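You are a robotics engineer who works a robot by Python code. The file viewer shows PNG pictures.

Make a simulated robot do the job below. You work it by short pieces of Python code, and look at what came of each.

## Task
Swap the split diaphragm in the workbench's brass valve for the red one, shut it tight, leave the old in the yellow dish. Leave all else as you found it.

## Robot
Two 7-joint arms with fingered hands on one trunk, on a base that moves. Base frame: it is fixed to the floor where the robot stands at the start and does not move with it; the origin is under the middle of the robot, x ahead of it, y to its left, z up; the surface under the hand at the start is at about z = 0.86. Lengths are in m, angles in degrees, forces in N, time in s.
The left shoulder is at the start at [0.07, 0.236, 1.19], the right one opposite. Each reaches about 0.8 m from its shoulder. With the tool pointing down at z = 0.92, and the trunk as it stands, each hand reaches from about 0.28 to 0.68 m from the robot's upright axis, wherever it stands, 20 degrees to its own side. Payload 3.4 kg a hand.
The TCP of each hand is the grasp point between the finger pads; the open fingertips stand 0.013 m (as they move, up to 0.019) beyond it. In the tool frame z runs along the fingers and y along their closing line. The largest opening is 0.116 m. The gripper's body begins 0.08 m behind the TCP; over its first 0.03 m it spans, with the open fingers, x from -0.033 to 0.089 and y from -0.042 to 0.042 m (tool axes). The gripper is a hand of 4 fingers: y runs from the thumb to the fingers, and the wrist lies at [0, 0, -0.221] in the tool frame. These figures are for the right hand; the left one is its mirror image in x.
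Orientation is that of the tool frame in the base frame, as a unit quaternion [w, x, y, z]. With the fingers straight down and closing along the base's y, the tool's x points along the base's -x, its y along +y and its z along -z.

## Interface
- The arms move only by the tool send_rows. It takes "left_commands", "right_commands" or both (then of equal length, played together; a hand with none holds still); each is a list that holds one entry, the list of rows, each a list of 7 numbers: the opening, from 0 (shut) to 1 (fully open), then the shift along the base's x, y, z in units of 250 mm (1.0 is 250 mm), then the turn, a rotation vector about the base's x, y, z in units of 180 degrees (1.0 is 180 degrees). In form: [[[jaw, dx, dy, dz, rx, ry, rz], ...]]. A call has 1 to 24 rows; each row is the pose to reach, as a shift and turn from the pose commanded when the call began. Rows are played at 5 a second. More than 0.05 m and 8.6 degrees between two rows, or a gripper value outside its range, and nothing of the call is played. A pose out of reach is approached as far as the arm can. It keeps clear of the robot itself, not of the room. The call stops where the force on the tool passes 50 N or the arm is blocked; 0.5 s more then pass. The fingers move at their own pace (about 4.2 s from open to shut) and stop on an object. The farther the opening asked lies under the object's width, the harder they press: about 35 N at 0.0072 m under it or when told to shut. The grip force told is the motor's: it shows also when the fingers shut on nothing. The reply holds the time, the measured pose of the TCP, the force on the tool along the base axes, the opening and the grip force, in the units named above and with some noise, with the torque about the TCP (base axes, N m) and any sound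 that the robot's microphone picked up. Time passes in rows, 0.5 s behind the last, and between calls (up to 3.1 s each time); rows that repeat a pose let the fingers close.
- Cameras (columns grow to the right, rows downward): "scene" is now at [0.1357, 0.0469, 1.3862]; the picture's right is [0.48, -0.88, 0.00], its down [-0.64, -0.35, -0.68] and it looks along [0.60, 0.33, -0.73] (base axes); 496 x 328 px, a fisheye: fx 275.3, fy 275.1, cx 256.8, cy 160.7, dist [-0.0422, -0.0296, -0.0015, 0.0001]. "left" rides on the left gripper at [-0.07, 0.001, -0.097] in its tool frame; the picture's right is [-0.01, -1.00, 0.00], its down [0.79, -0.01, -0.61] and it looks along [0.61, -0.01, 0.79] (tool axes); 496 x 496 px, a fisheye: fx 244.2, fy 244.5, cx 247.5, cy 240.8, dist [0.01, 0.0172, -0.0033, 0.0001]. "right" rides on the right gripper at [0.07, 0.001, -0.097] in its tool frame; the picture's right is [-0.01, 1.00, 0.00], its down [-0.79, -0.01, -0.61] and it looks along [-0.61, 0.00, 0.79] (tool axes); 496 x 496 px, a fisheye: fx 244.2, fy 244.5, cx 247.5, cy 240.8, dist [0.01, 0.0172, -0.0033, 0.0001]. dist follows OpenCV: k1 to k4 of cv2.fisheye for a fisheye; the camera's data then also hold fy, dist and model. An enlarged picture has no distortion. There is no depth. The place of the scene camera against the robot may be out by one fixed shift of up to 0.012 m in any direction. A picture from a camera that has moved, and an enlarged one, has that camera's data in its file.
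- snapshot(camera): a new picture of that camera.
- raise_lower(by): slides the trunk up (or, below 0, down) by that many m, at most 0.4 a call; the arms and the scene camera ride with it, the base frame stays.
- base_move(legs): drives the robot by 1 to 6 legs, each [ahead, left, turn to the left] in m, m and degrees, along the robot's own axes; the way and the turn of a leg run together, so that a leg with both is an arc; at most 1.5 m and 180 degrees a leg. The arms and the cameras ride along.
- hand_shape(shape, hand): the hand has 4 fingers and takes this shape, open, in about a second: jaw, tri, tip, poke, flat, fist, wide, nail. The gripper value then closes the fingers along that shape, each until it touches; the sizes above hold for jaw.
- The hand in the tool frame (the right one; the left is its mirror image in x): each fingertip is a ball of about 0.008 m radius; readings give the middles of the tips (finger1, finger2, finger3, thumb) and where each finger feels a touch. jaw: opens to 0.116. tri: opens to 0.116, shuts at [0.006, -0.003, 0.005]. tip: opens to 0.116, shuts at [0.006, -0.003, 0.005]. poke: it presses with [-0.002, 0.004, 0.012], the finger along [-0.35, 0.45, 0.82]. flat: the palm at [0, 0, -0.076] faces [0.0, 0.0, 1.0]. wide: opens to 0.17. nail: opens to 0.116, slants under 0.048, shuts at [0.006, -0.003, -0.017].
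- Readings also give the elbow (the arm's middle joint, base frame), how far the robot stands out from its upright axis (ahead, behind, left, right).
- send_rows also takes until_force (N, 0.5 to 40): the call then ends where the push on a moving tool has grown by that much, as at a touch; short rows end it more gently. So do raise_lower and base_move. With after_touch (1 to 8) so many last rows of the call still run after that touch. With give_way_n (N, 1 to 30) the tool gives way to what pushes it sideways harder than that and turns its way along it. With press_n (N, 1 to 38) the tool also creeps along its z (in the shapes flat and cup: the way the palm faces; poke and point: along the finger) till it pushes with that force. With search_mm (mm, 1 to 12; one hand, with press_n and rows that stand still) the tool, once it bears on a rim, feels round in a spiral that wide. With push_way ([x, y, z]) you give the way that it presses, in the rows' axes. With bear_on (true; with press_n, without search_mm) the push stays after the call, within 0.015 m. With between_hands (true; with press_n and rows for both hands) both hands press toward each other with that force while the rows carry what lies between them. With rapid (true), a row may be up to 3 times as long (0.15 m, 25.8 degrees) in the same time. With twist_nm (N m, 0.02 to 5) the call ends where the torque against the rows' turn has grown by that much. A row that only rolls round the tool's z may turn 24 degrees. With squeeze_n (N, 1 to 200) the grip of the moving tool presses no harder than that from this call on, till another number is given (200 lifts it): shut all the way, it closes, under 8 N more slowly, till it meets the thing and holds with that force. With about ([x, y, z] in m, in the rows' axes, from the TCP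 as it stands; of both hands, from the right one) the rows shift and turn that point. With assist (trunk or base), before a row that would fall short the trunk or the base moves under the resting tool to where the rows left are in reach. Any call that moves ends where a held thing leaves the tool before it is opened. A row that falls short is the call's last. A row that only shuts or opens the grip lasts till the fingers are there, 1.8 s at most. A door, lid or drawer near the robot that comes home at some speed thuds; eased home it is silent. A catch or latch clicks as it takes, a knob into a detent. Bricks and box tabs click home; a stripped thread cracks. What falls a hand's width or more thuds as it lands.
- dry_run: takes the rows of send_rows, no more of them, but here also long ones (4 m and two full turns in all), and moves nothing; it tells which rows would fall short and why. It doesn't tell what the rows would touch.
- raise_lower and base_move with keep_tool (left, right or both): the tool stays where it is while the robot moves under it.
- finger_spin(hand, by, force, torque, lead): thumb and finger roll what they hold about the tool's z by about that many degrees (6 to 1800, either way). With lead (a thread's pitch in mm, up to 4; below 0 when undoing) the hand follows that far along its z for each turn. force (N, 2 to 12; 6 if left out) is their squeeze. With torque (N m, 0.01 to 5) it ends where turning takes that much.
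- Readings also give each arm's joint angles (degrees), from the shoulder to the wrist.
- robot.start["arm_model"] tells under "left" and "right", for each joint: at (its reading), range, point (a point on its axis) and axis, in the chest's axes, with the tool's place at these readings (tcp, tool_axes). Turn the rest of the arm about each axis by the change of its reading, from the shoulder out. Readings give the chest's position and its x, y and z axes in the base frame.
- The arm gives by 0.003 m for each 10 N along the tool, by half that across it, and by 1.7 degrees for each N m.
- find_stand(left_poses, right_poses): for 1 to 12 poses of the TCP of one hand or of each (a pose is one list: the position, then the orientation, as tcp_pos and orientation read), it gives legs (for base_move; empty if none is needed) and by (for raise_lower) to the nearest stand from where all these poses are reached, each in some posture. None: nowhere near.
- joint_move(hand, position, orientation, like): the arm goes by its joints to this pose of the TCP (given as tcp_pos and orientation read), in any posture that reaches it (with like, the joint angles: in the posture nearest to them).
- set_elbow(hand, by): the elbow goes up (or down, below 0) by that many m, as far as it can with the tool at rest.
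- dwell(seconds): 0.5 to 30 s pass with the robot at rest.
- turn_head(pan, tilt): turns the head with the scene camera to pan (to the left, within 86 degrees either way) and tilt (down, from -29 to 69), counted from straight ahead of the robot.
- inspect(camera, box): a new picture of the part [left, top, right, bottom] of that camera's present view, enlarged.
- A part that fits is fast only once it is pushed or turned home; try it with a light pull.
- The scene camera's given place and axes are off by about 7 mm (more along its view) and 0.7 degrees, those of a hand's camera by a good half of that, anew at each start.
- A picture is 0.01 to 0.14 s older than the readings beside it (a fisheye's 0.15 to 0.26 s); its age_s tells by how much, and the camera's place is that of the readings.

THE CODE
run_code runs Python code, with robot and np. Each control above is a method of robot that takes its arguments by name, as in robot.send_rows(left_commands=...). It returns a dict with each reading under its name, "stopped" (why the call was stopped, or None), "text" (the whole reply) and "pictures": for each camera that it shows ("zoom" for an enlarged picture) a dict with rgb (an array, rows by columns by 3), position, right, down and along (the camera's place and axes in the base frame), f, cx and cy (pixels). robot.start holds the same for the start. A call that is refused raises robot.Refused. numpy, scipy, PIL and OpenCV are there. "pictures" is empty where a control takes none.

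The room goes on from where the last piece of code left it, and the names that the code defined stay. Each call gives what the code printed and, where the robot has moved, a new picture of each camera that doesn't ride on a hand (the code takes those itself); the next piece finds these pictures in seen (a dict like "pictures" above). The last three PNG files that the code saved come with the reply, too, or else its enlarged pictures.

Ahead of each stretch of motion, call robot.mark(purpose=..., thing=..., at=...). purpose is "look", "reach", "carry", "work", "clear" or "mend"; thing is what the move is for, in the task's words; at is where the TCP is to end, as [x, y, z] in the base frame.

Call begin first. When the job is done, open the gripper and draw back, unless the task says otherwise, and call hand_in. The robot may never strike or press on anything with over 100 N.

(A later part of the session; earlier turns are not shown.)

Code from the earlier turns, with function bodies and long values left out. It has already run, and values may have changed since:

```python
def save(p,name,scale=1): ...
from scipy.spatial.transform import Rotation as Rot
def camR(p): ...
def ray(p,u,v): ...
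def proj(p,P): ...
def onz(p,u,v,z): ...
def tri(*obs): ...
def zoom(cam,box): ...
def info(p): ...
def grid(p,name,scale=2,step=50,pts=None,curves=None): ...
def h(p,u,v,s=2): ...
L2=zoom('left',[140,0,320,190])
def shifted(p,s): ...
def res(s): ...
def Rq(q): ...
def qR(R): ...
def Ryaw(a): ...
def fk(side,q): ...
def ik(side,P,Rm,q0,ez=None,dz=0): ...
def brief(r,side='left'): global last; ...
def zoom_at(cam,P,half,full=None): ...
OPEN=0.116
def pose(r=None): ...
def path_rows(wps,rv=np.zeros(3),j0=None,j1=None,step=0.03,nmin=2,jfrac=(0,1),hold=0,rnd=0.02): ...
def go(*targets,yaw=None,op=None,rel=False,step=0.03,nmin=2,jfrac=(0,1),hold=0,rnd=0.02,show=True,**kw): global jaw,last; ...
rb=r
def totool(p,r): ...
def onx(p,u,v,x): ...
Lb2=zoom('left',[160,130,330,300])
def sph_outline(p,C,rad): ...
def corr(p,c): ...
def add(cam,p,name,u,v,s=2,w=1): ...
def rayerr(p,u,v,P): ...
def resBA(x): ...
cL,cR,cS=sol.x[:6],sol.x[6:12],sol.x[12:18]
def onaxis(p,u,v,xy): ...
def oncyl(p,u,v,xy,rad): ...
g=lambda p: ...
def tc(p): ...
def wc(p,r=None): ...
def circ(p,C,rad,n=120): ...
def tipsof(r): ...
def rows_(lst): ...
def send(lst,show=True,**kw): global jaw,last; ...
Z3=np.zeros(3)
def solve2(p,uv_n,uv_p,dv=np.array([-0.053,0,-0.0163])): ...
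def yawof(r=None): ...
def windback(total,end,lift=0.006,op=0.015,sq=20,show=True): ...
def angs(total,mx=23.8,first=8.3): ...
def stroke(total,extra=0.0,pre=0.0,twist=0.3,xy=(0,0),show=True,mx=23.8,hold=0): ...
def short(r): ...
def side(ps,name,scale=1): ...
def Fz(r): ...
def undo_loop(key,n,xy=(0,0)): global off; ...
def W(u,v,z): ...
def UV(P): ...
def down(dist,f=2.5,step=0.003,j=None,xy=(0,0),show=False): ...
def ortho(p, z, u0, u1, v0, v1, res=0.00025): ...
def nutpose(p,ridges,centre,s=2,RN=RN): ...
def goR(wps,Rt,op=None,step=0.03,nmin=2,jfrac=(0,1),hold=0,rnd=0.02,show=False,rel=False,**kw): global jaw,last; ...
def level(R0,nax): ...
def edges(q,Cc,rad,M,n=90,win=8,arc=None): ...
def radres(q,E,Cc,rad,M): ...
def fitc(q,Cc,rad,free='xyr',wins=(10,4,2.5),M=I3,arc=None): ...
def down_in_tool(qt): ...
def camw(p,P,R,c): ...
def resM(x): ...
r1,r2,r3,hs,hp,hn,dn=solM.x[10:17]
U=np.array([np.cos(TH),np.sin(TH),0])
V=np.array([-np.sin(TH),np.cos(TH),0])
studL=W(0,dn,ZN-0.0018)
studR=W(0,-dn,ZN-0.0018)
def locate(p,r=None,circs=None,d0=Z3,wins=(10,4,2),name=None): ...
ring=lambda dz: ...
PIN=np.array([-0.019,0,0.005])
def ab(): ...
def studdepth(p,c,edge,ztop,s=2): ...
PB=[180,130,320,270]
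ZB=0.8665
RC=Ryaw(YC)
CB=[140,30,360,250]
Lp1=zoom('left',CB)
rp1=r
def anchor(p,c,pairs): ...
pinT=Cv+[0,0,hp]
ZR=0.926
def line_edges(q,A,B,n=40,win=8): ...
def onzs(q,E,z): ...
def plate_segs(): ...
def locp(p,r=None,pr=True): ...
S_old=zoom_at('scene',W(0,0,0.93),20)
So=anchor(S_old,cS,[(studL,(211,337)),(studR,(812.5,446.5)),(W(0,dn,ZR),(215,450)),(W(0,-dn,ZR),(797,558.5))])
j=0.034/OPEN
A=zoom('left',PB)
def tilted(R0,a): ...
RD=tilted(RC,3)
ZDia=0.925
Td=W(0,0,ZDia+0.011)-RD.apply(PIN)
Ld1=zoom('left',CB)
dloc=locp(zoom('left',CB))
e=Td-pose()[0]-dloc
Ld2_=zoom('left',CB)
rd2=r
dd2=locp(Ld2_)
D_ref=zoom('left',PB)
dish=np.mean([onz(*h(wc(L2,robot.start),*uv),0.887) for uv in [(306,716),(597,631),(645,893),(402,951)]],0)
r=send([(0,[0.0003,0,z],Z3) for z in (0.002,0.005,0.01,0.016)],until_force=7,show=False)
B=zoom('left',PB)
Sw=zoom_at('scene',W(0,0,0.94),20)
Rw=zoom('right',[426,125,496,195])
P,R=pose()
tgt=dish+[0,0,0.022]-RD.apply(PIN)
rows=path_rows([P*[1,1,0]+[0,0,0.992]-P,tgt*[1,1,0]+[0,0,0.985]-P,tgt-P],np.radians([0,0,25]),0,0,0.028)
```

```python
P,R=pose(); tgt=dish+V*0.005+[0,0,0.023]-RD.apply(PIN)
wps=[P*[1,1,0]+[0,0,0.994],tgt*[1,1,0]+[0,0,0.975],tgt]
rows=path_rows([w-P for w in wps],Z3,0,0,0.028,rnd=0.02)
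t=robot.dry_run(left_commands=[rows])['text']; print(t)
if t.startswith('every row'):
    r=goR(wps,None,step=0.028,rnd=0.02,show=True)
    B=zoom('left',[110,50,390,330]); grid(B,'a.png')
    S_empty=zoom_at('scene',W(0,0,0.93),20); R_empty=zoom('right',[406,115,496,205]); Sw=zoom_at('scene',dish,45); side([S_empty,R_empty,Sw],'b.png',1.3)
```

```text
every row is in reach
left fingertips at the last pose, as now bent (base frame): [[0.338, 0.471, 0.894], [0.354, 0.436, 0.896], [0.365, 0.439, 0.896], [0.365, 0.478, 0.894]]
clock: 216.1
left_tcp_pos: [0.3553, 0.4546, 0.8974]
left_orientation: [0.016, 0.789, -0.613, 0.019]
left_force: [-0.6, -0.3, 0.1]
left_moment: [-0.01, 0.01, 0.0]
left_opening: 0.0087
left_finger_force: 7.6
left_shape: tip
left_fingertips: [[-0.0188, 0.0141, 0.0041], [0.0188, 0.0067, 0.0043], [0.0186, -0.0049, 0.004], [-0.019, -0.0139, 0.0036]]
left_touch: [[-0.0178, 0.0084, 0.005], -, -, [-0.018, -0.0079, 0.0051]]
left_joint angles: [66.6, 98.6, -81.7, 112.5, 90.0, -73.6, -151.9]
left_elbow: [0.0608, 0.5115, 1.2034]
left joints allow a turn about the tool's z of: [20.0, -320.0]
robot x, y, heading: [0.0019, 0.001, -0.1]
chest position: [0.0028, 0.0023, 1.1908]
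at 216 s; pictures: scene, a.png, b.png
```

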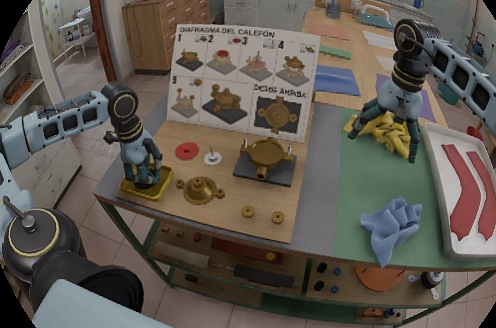

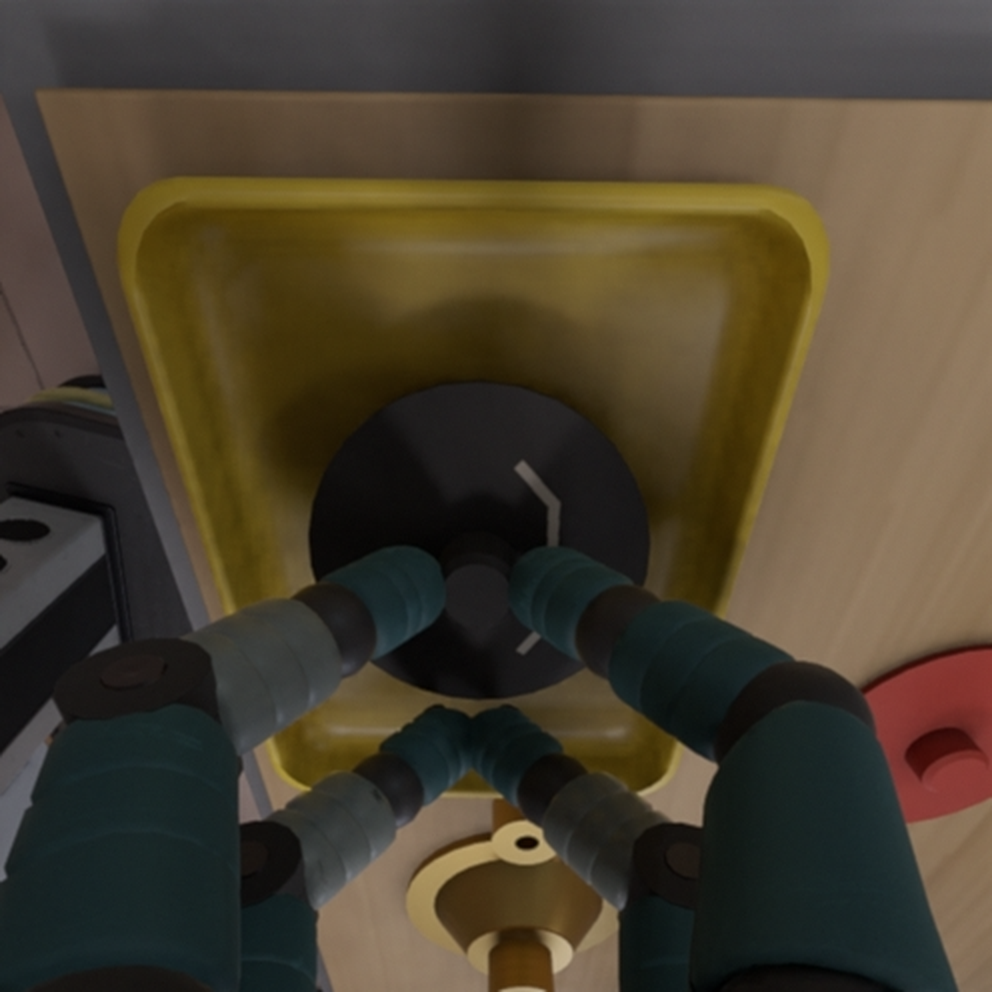

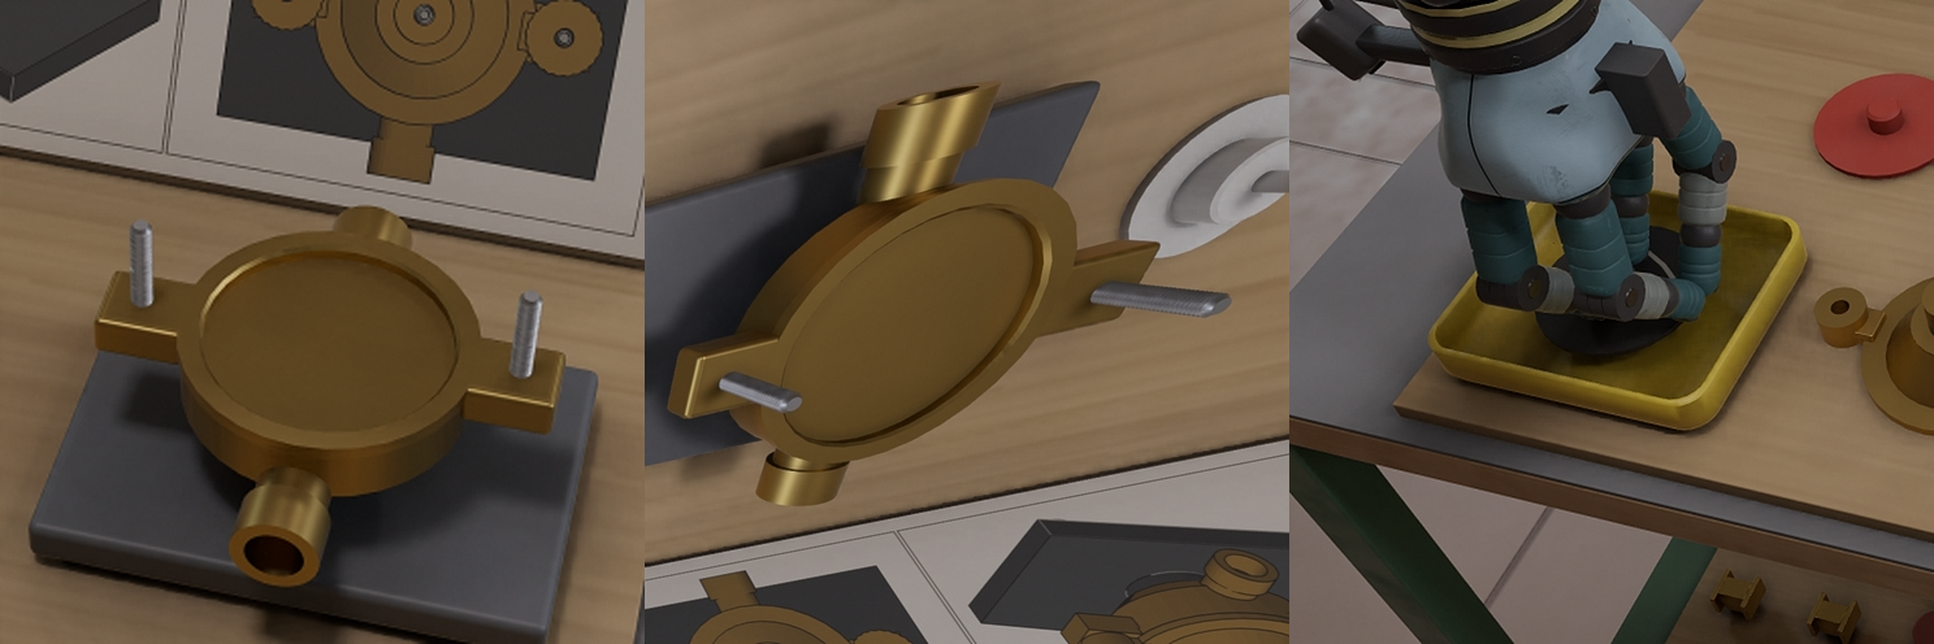

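```python
ZK=ZB+0.0125
redA=onz(*h(wc(B),952,771),ZK); redB=onz(*h(wc(L2,robot.start),532,337),ZK); redC=onz(*h(wc(Lb2,rb),509.5,861),ZK); print(UV(redA),UV(redB),UV(redC))
red=(redA+redB+redC)/3
r=down(0.016,f=2.5,step=0.002)
P,R=pose()
robot.mark(purpose='clear',thing='split diaphragm',at=list(map(float,P+[0,0,0.025])))
j=0.026/OPEN
r=send([(j,[0,0,0.0005],Z3),(j,[0,0,0.001],Z3),(j,[0,0,0.001],Z3),(j,[0,0,0.001],Z3),(j,[0,0,0.007],Z3),(j,[0,0,0.025],Z3)],show=False); short(r)
A=zoom('left',[110,50,390,330])
Tr=red*[1,1,0]+[0,0,ZB+0.003+0.011]-RD.apply(PIN)
robot.mark(purpose='reach',thing='red diaphragm',at=list(map(float,Tr)))
r=goR([pose()[0]+[0.01,0,0.018],Tr*[1,1,0]+[-0.01,0,0.93],Tr+[0,0,0.01]],RD,op=0.024,rnd=0.02,hold=1,show=True)
B=zoom('left',[160,100,340,280]); grid(B,'b.png',curves=[circ(wc(B),red,0.007)]); Sw=zoom_at('scene',(dish+red)/2,55); side([A,Sw],'a.png',1.5)
```

```text
[0.0015 0.2184 0.879 ] [0.0046 0.2168 0.879 ] [0.0042 0.2187 0.879 ]
217.8 [0.3562 0.4561 0.8907] yaw 104.3 j7 -151.9 F [0.6, 0.7, 0.4] M [-0.01, 0.0, 0.02] op 0.0087 7.0 stop: stopped in row 6 (left hand): the force on the tool changed by as much as was asked; the commanded pose now lies on the row's line, as far along as the tool got []
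220.2 [0.3548 0.4563 0.915 ] yaw 104.3 j7 -151.9 F [0.5, 0.6, -0.1] M [-0.01, 0.02, -0.01] op 0.0275 0.0 stop: None []
clock: 222.2
left_tcp_pos: [0.4958, 0.4286, 0.8973]
left_orientation: [0.017, 0.79, -0.613, 0.019]
left_force: [0.0, -0.2, -0.5]
left_moment: [0.01, 0.01, 0.01]
left_opening: 0.0231
left_finger_force: 0.1
left_shape: tip
left_fingertips: [[-0.0188, 0.0196, 0.0054], [0.019, 0.0194, 0.0048], [0.0191, -0.0206, 0.004], [-0.0192, -0.0201, 0.0056]]
left_joint angles: [68.1, 68.6, -73.8, 82.9, 85.3, -83.4, -152.5]
left_elbow: [0.186, 0.4839, 1.1537]
left joints allow a turn about the tool's z of: [20.0, -320.0]
robot x, y, heading: [0.0019, 0.001, -0.1]
chest position: [0.0037, 0.0024, 1.1904]
at 222 s; pictures: scene, b.png, a.png
```

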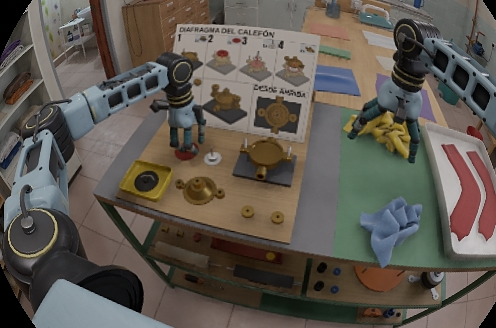

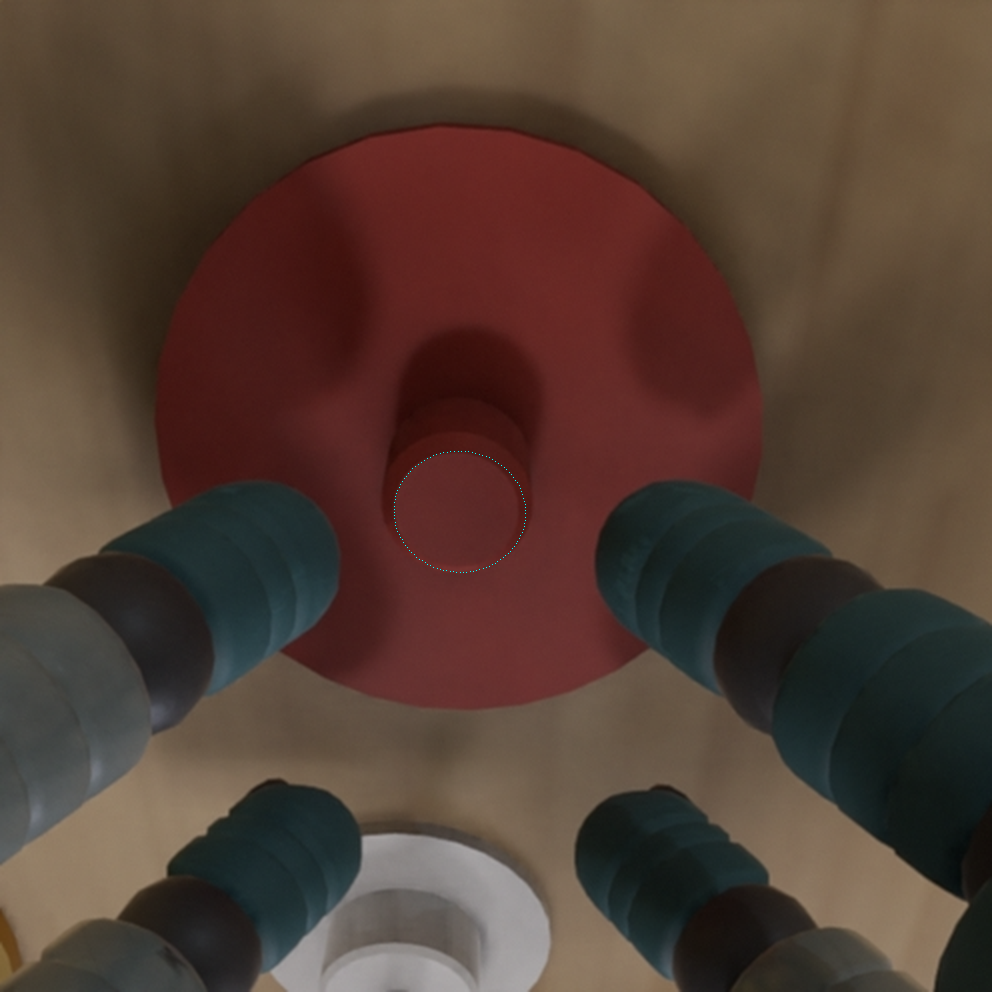

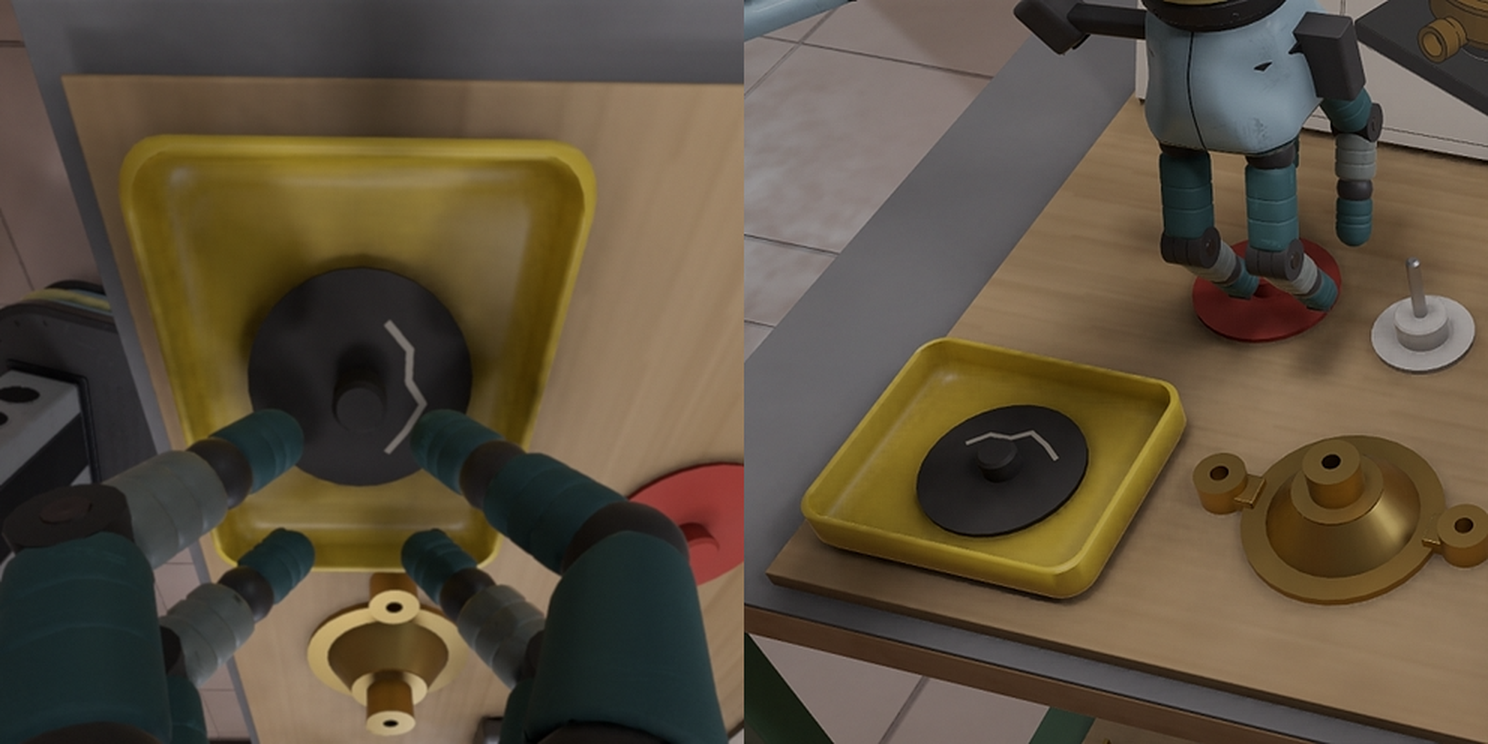

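```python
dd1=locp(Lp1,rp1); xo,_,_=fitc(shifted(wc(Lp1,rp1),dd1),W(0,0,ZDia),0.0343,free='xyr',wins=(3,2)); print('old',UV(xo[:3]),xo[3]); RDIA=xo[3]
x,n,m=fitc(wc(B),red-[0,0,0.0093],RDIA,free='xyz'); print(UV(x[:3]),n,m, 'knob',UV(onz(*h(wc(B),457.5,512),x[2]+0.0093)))
Tr=x[:3]+[0,0,0.011]-RD.apply(PIN); e=Tr-pose()[0]; print(e)
r=down(-e[2]+0.004,f=2.5,step=0.0025,xy=e[:2],j=0.021/OPEN)
B2=zoom('left',[160,100,340,280]); x,n,m=fitc(wc(B2),x[:3],RDIA,free='xyz'); e=x[:3]+[0,0,0.011]-RD.apply(PIN)-pose()[0]; print(e@U,e@V,e[2])
if abs(e@V)<0.0012 and abs(e@U)<0.002:
    r=send([(0,Z3,Z3),(0,Z3,Z3),(0,Z3,Z3)],squeeze_n=7,press_n=1.5)
A=zoom('left',PB); side([D_ref,A],'a.png',2)
```

```text
plate locate [ 0.0008 -0.0013  0.0017] [40, 40, 40] med 0.005 TCP uvz [-0.0003 -0.0213  0.9713]
old [0.0001 0.     0.925 ] 0.03445841367192007
[0.0031 0.2173 0.8662] 73 0.049 knob [0.0031 0.2165 0.8755]
[-0.0016 -0.0012 -0.0141]
224.1 [0.4951 0.4281 0.8878] yaw 104.4 j7 -152.1 F [-0.3, -0.1, 1.9] M [0.05, 0.02, 0.0] op 0.0204 0.0 stop: stopped in row 7 (left hand): the force on the tool changed by as much as was asked; the commanded pose now lies on the row's line, as far along as the tool got []
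0.001120723786268703 0.0002796229853098359 -0.0016536033814983364
clock: 226.2
left_tcp_pos: [0.4918, 0.4273, 0.8857]
left_orientation: [0.014, 0.79, -0.613, 0.019]
left_force: [-0.2, -0.5, 2.6]
left_mean force: [-0.26, -0.38, 1.34]
left_moment: [0.02, -0.02, 0.0]
left_opening: 0.007
left_finger_force: 7.8
left_shape: tip
left_fingertips: [[-0.0183, 0.014, 0.004], [0.0191, 0.0068, 0.0039], [0.0191, -0.0042, 0.0044], [-0.019, -0.0126, 0.0042]]
left_touch: [[-0.0191, 0.009, 0.0064], -, -, [-0.0187, -0.0077, 0.0059]]
left_joint angles: [66.7, 68.8, -73.9, 83.5, 84.9, -81.9, -152.0]
left_elbow: [0.1884, 0.4846, 1.1498]
left joints allow a turn about the tool's z of: [20.0, -320.0]
robot x, y, heading: [0.0019, 0.001, -0.1]
chest position: [0.0039, 0.001, 1.1907]
at 226 s; pictures: scene, a.png
```

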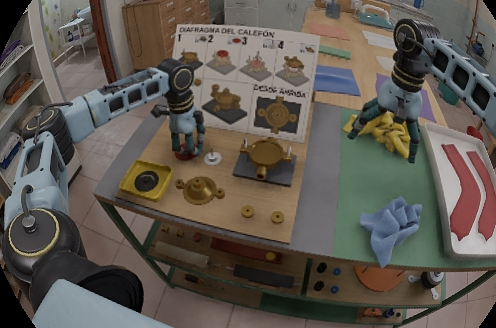

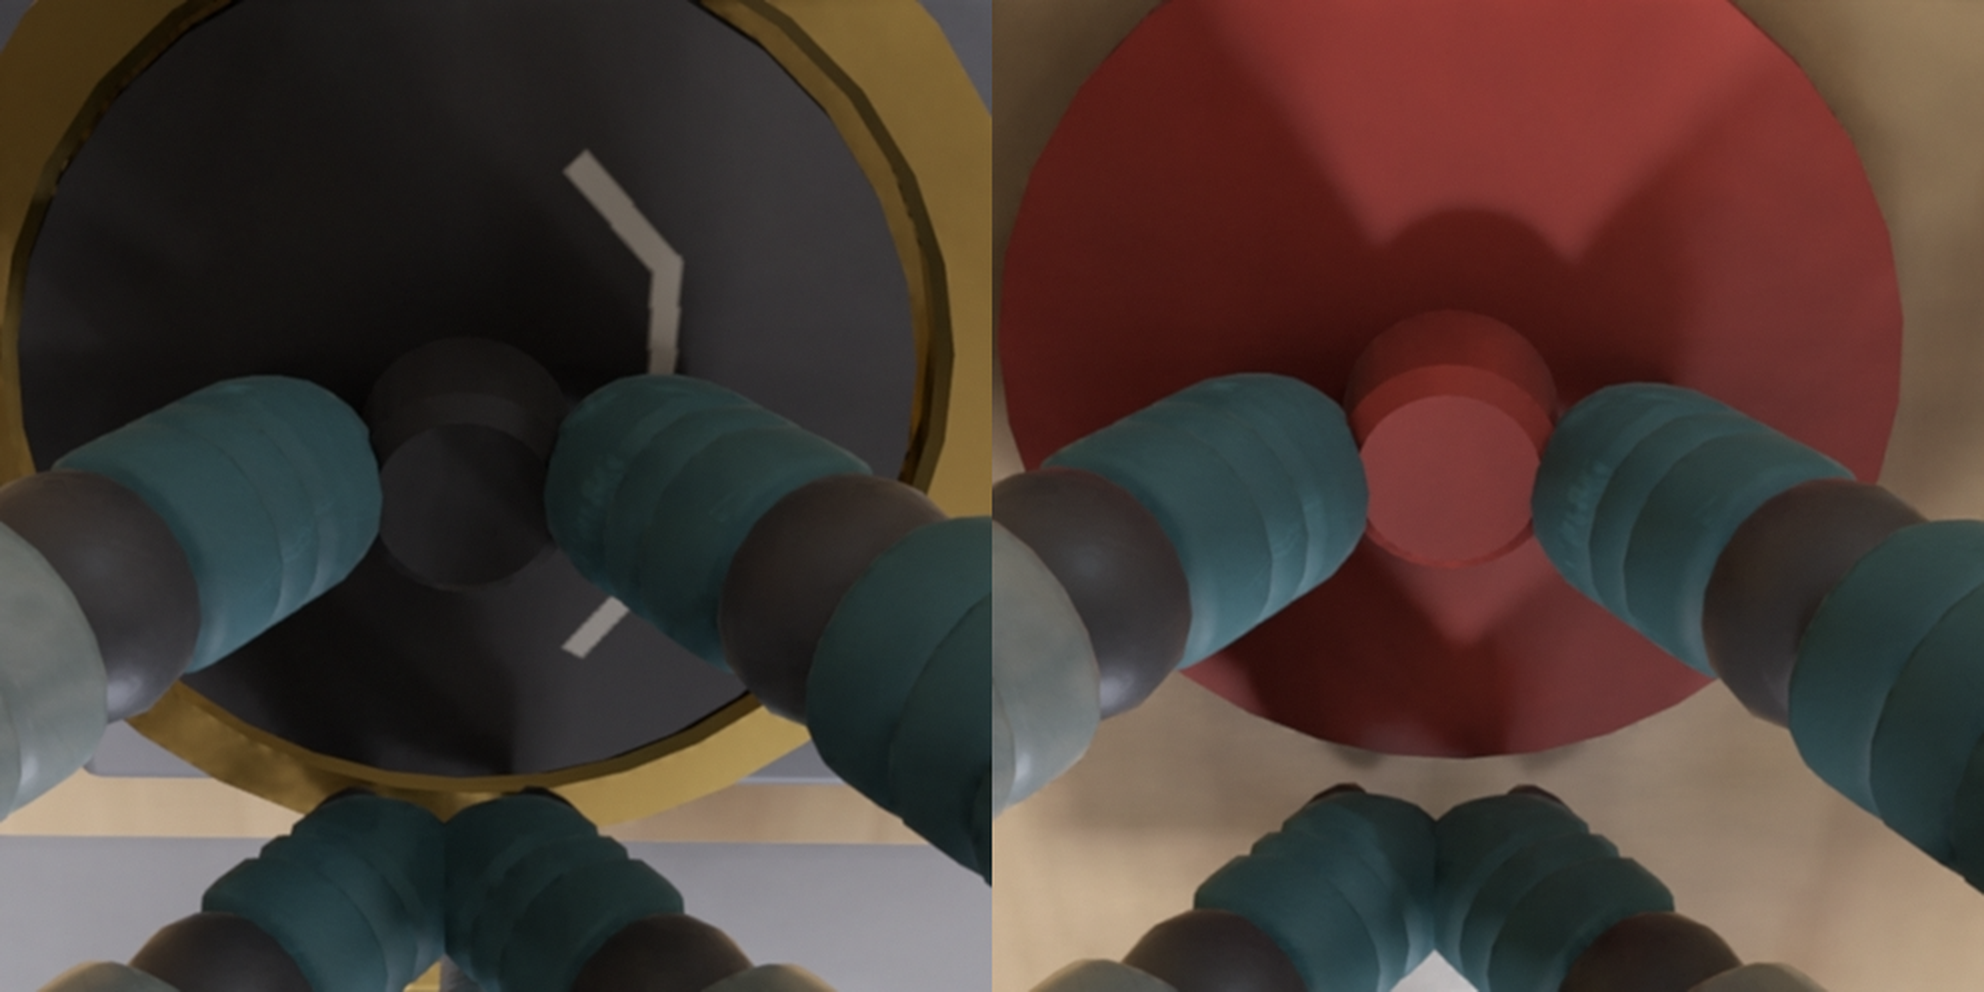

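```python
robot.mark(purpose='carry',thing='red diaphragm',at=list(map(float,Td)))
r=send([(0,[0,0,z],Z3) for z in (0.002,0.006,0.014)],show=False); short(r); print(r.get('left_touch'))
A1=zoom('left',PB)
DB=[160,100,340,280]
def diapose(p=None,r=None,guess=None):
    p=p or zoom('left',DB); P,R=pose(r); q=wc(p,r)
    x,n,m=fitc(q,P+R.apply(PIN)-[0,0,0.011],RDIA,free='xyz',wins=(14,5,2.5)); print('dia rel TCP (u,v,z)',(x[:3]-P)@U,(x[:3]-P)@V,x[2]-P[2],n,m); return x[:3]-P
o1=diapose()
if r.get('left_touch') and not r['stopped'] and o1[2]>-0.022:
    P,R=pose(); tgt=W(0,0,0)-o1*[1,1,0]+[0,0,Td[2]+0.009]
    r=goR([P*[1,1,0]+[0,0,0.992],tgt*[1,1,0]+[0,0,0.992],tgt],RD,step=0.028,rnd=0.025,hold=1)
    Le1=zoom('left',CB); dloc=locp(Le1); o1=diapose(); print('dia centre',UV(pose()[0]+dloc+o1))
    Sw=zoom_at('scene',W(0,0,0.94),20); Rw=zoom('right',[426,125,496,195]); side([Sw,Rw],'b.png',2)
side([A1,zoom('left',PB)],'a.png',2)
```

```text
227.3 [0.4933 0.4254 0.9003] yaw 104.4 j7 -151.7 F [0.2, 0.5, -0.3] M [0.03, -0.02, 0.02] op 0.0075 7.1 stop: None []
[[-0.0189, 0.0076, 0.005], None, None, [-0.0193, -0.008, 0.0054]]
dia rel TCP (u,v,z) -0.00044455812551971046 0.018657332004999392 -0.01885254841532702 72 0.12
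231.1 [0.5438 0.2169 0.9502] yaw 103.8 j7 -126.3 F [0.1, 0.1, -1.4] M [-0.01, -0.03, -0.01] op 0.0074 6.9 stop: None []
plate locate [ 0.0015 -0.0016 -0.0004] [40, 40, 40] med 0.036 TCP uvz [ 0.0005 -0.0194  0.9498]
dia rel TCP (u,v,z) -0.00034463386451078095 0.018806361163482988 -0.018066007162790942 65 0.152
dia centre [ 0.0002 -0.0006  0.9317]
at 231 s; pictures: scene, b.png, a.png
```

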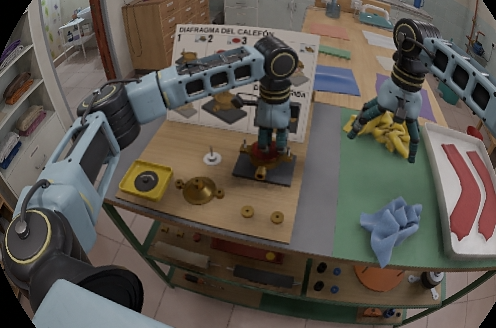

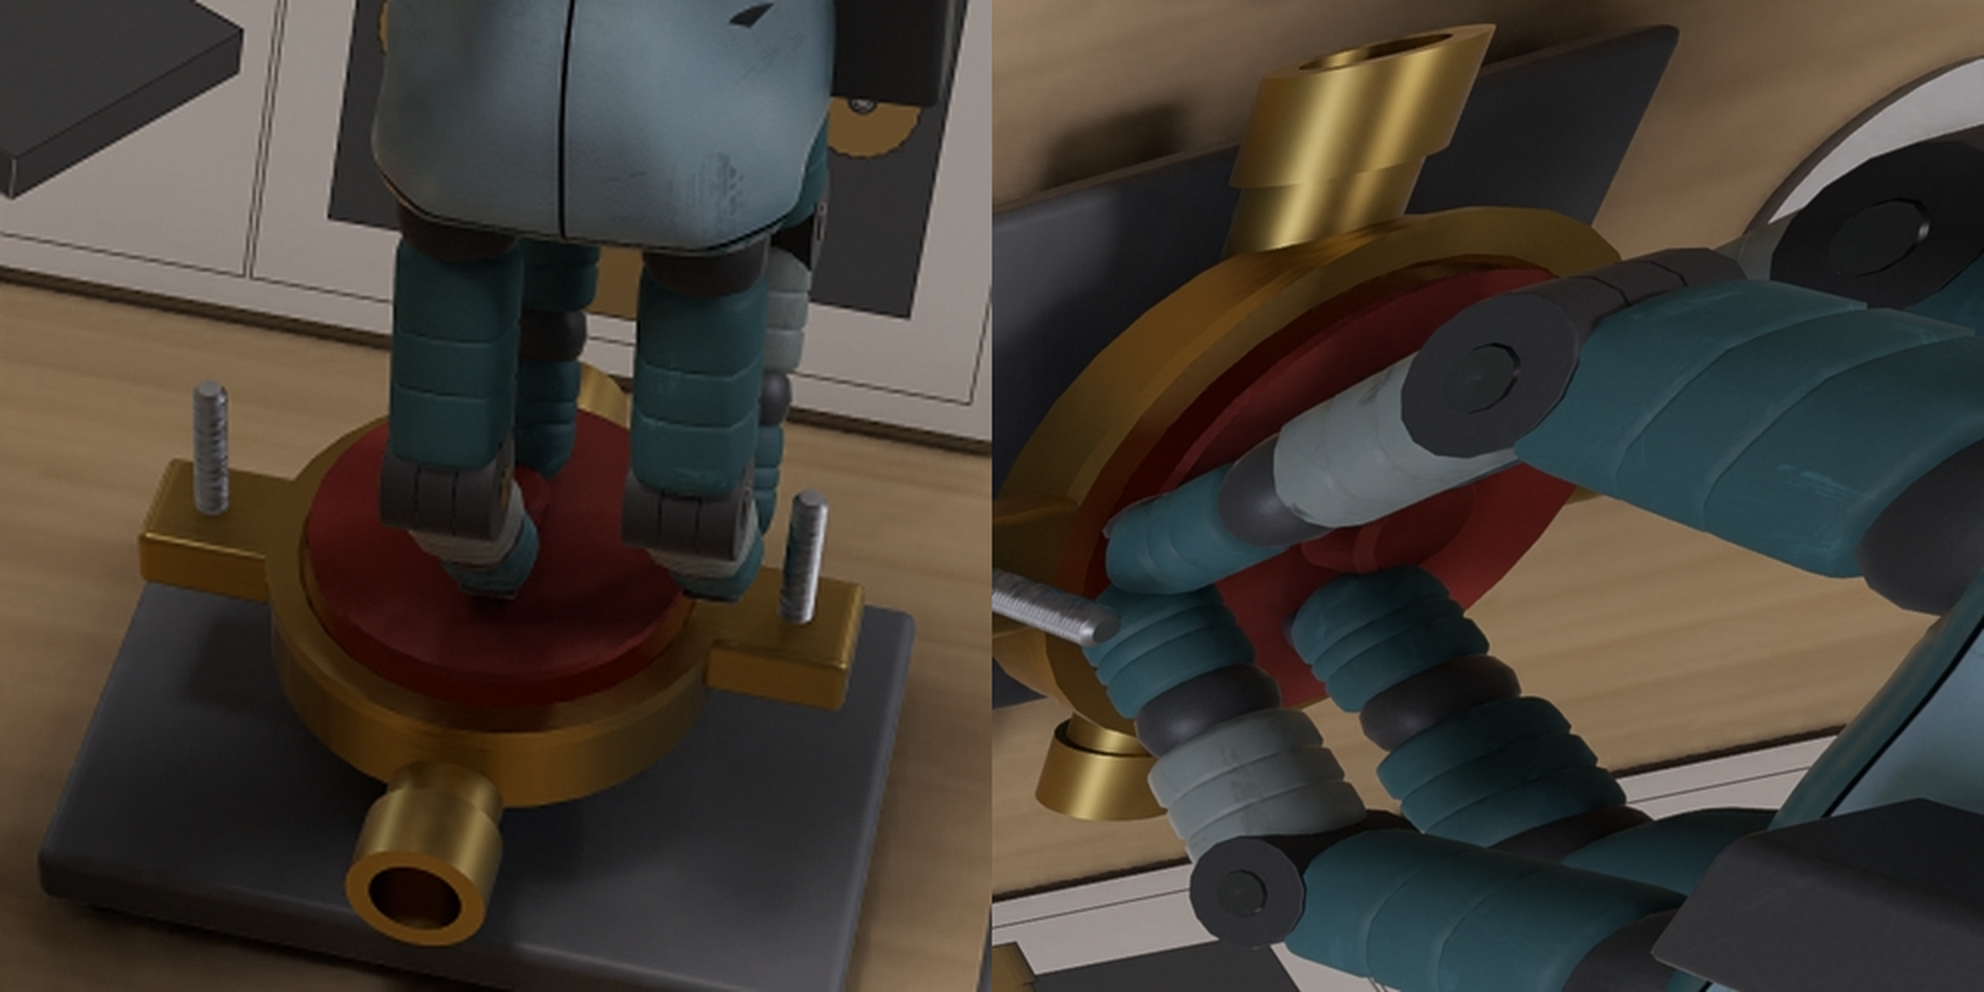

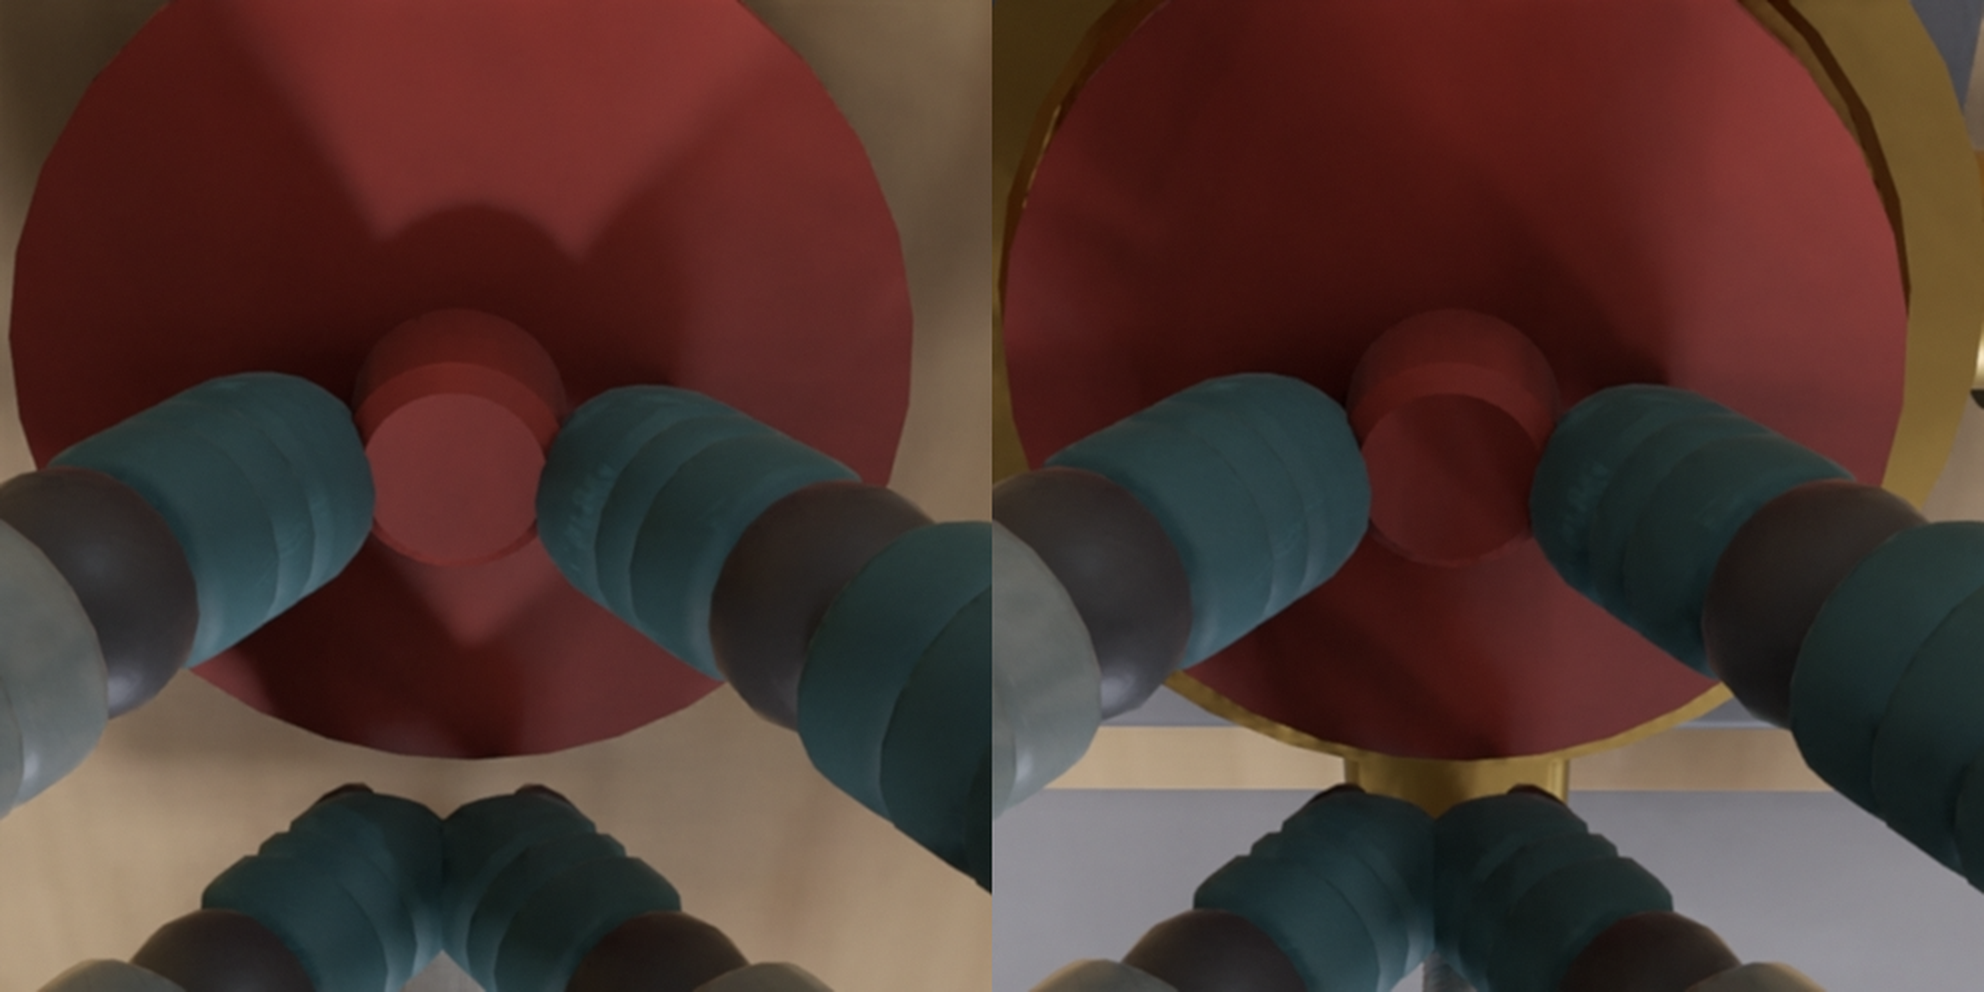

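```python
A=zoom('left',PB); P=pose()[0]+dloc
kn=UV(onz(*h(shifted(wc(A),dloc),459,474),P[2]-0.0073)); print('knob',kn)
print('old knob at grip',UV(onz(*h(shifted(wc(D_ref,rd2),dd2),466,504),0.9342)))
e=-(kn[0]*U+(kn[1]-0.0003)*V)
r=down(0.013,f=4,step=0.002,xy=e[:2])
dloc=locp(zoom('left',CB)); o1=diapose(); print('dia centre',UV(pose()[0]+dloc+o1))
Sw=zoom_at('scene',W(0,0,0.94),20); Rw=zoom('right',[426,125,496,195]); side([Sw,Rw],'b.png',2); grid(zoom('left',DB),'a.png')
```

```text
knob [0.0002 0.0002 0.9425]
old knob at grip [-0.0006 -0.0011  0.9342]
232.9 [0.5447 0.2169 0.9437] yaw 103.8 j7 -126.4 F [-0.7, -0.7, 0.5] M [-0.02, 0.01, 0.04] op 0.0074 6.5 stop: stopped in row 6 (left hand): the force on the tool changed by as much as was asked; the commanded pose now lies on the row's line, as far along as the tool got []
plate locate [ 0.0011 -0.0007 -0.0015] [40, 40, 40] med 0.006 TCP uvz [ 0.0013 -0.0187  0.9422]
dia rel TCP (u,v,z) 7.360162882624027e-05 0.019014016917184816 -0.016491660227523686 58 0.088
dia centre [0.0014 0.0003 0.9257]
at 233 s; pictures: scene, b.png, a.png
```

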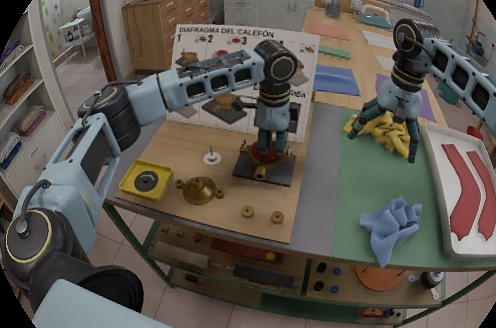

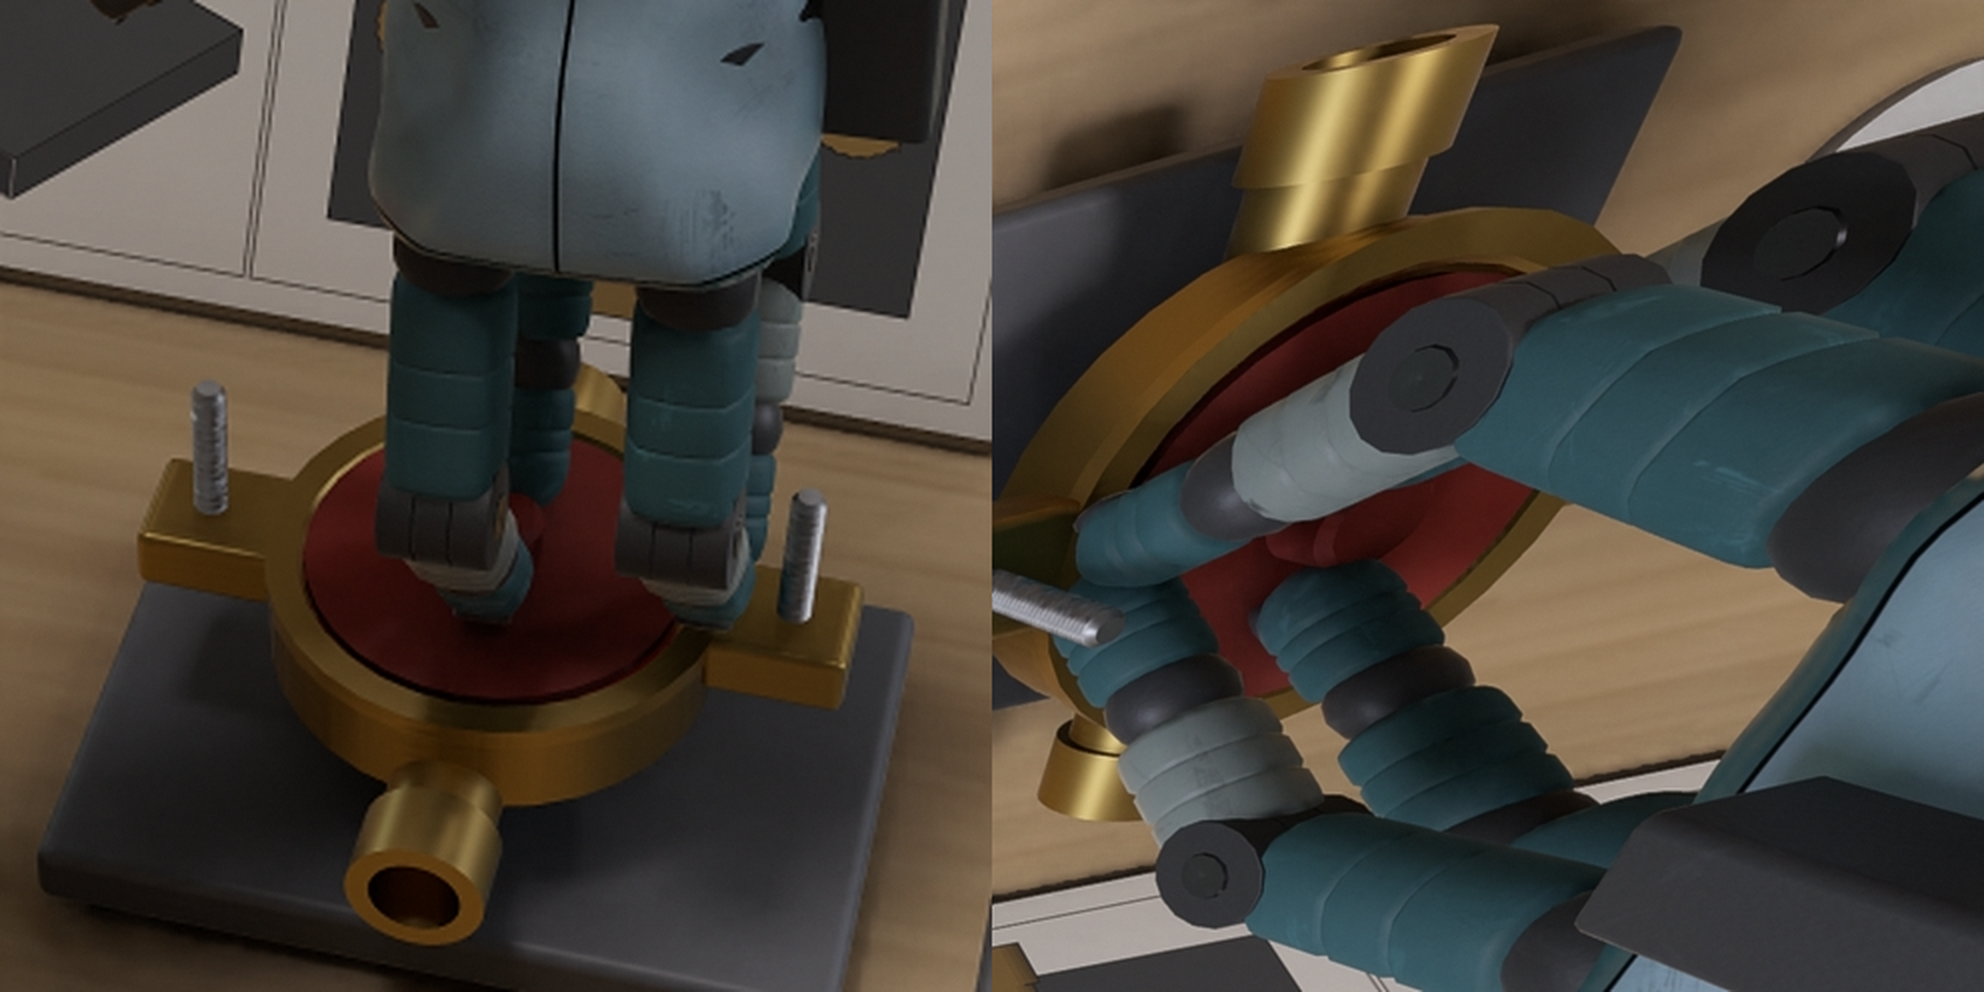

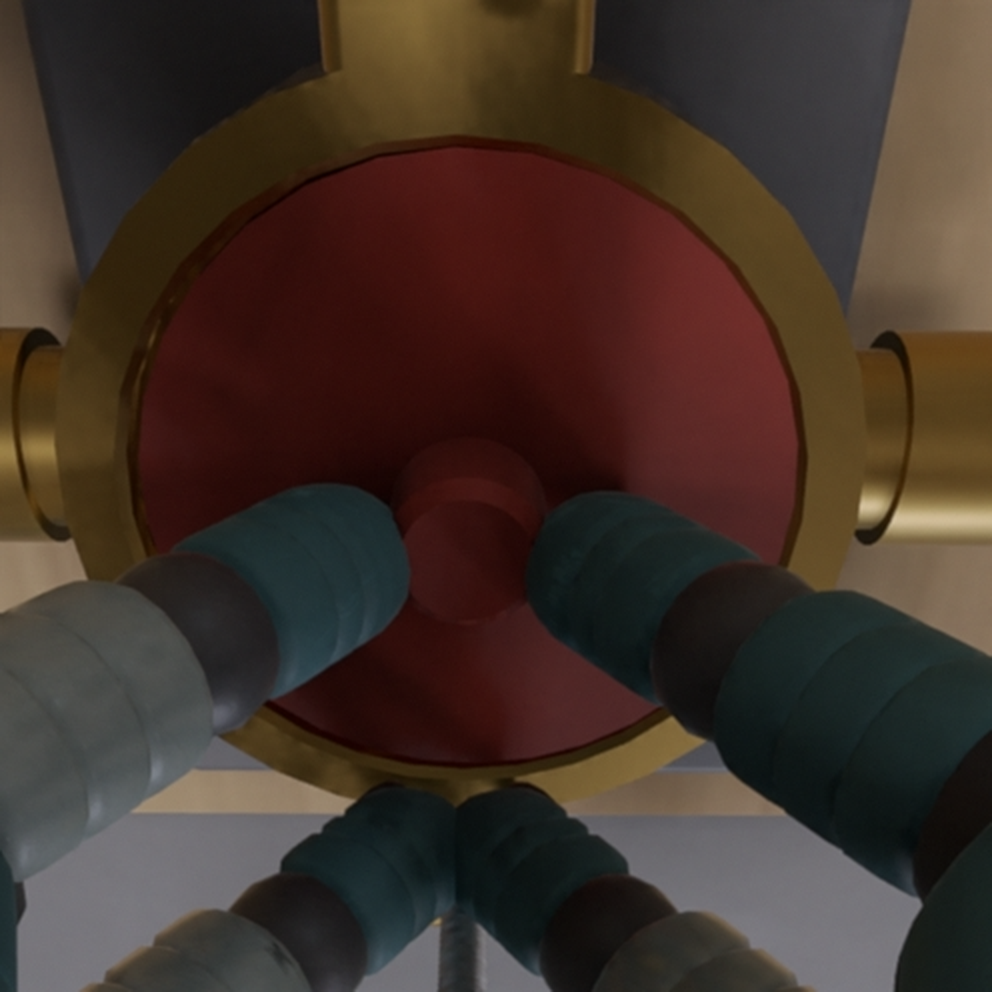

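```python
robot.mark(purpose='work',thing='red diaphragm',at=list(map(float,W(0,-0.019,0.941))))
e=-0.0011*U-0.0002*V
r=send([(0,e,Z3)]*4,press_n=5,show=False); short(r)
dloc=locp(zoom('left',CB)); o1=diapose(); print('dia centre',UV(pose()[0]+dloc+o1))
Sw=zoom_at('scene',W(0,0,0.94),20); Rw=zoom('right',[426,125,496,195]); side([Sw,Rw],'b.png',2); grid(zoom('left',DB),'a.png')
```

```text
234.0 [0.5436 0.2166 0.9429] yaw 103.8 j7 -126.3 F [0.96, -0.09, 4.91] M [0.12, -0.05, -0.04] op 0.0076 6.9 stop: None []
plate locate [ 0.0016 -0.0006 -0.0011] [40, 40, 40] med 0.005 TCP uvz [ 0.0006 -0.0188  0.9418]
dia rel TCP (u,v,z) -0.00023504891513366515 0.018856381820830877 -0.017015097118878386 63 0.077
dia centre [0.0003 0.     0.9247]
at 234 s; pictures: scene, b.png, a.png
```

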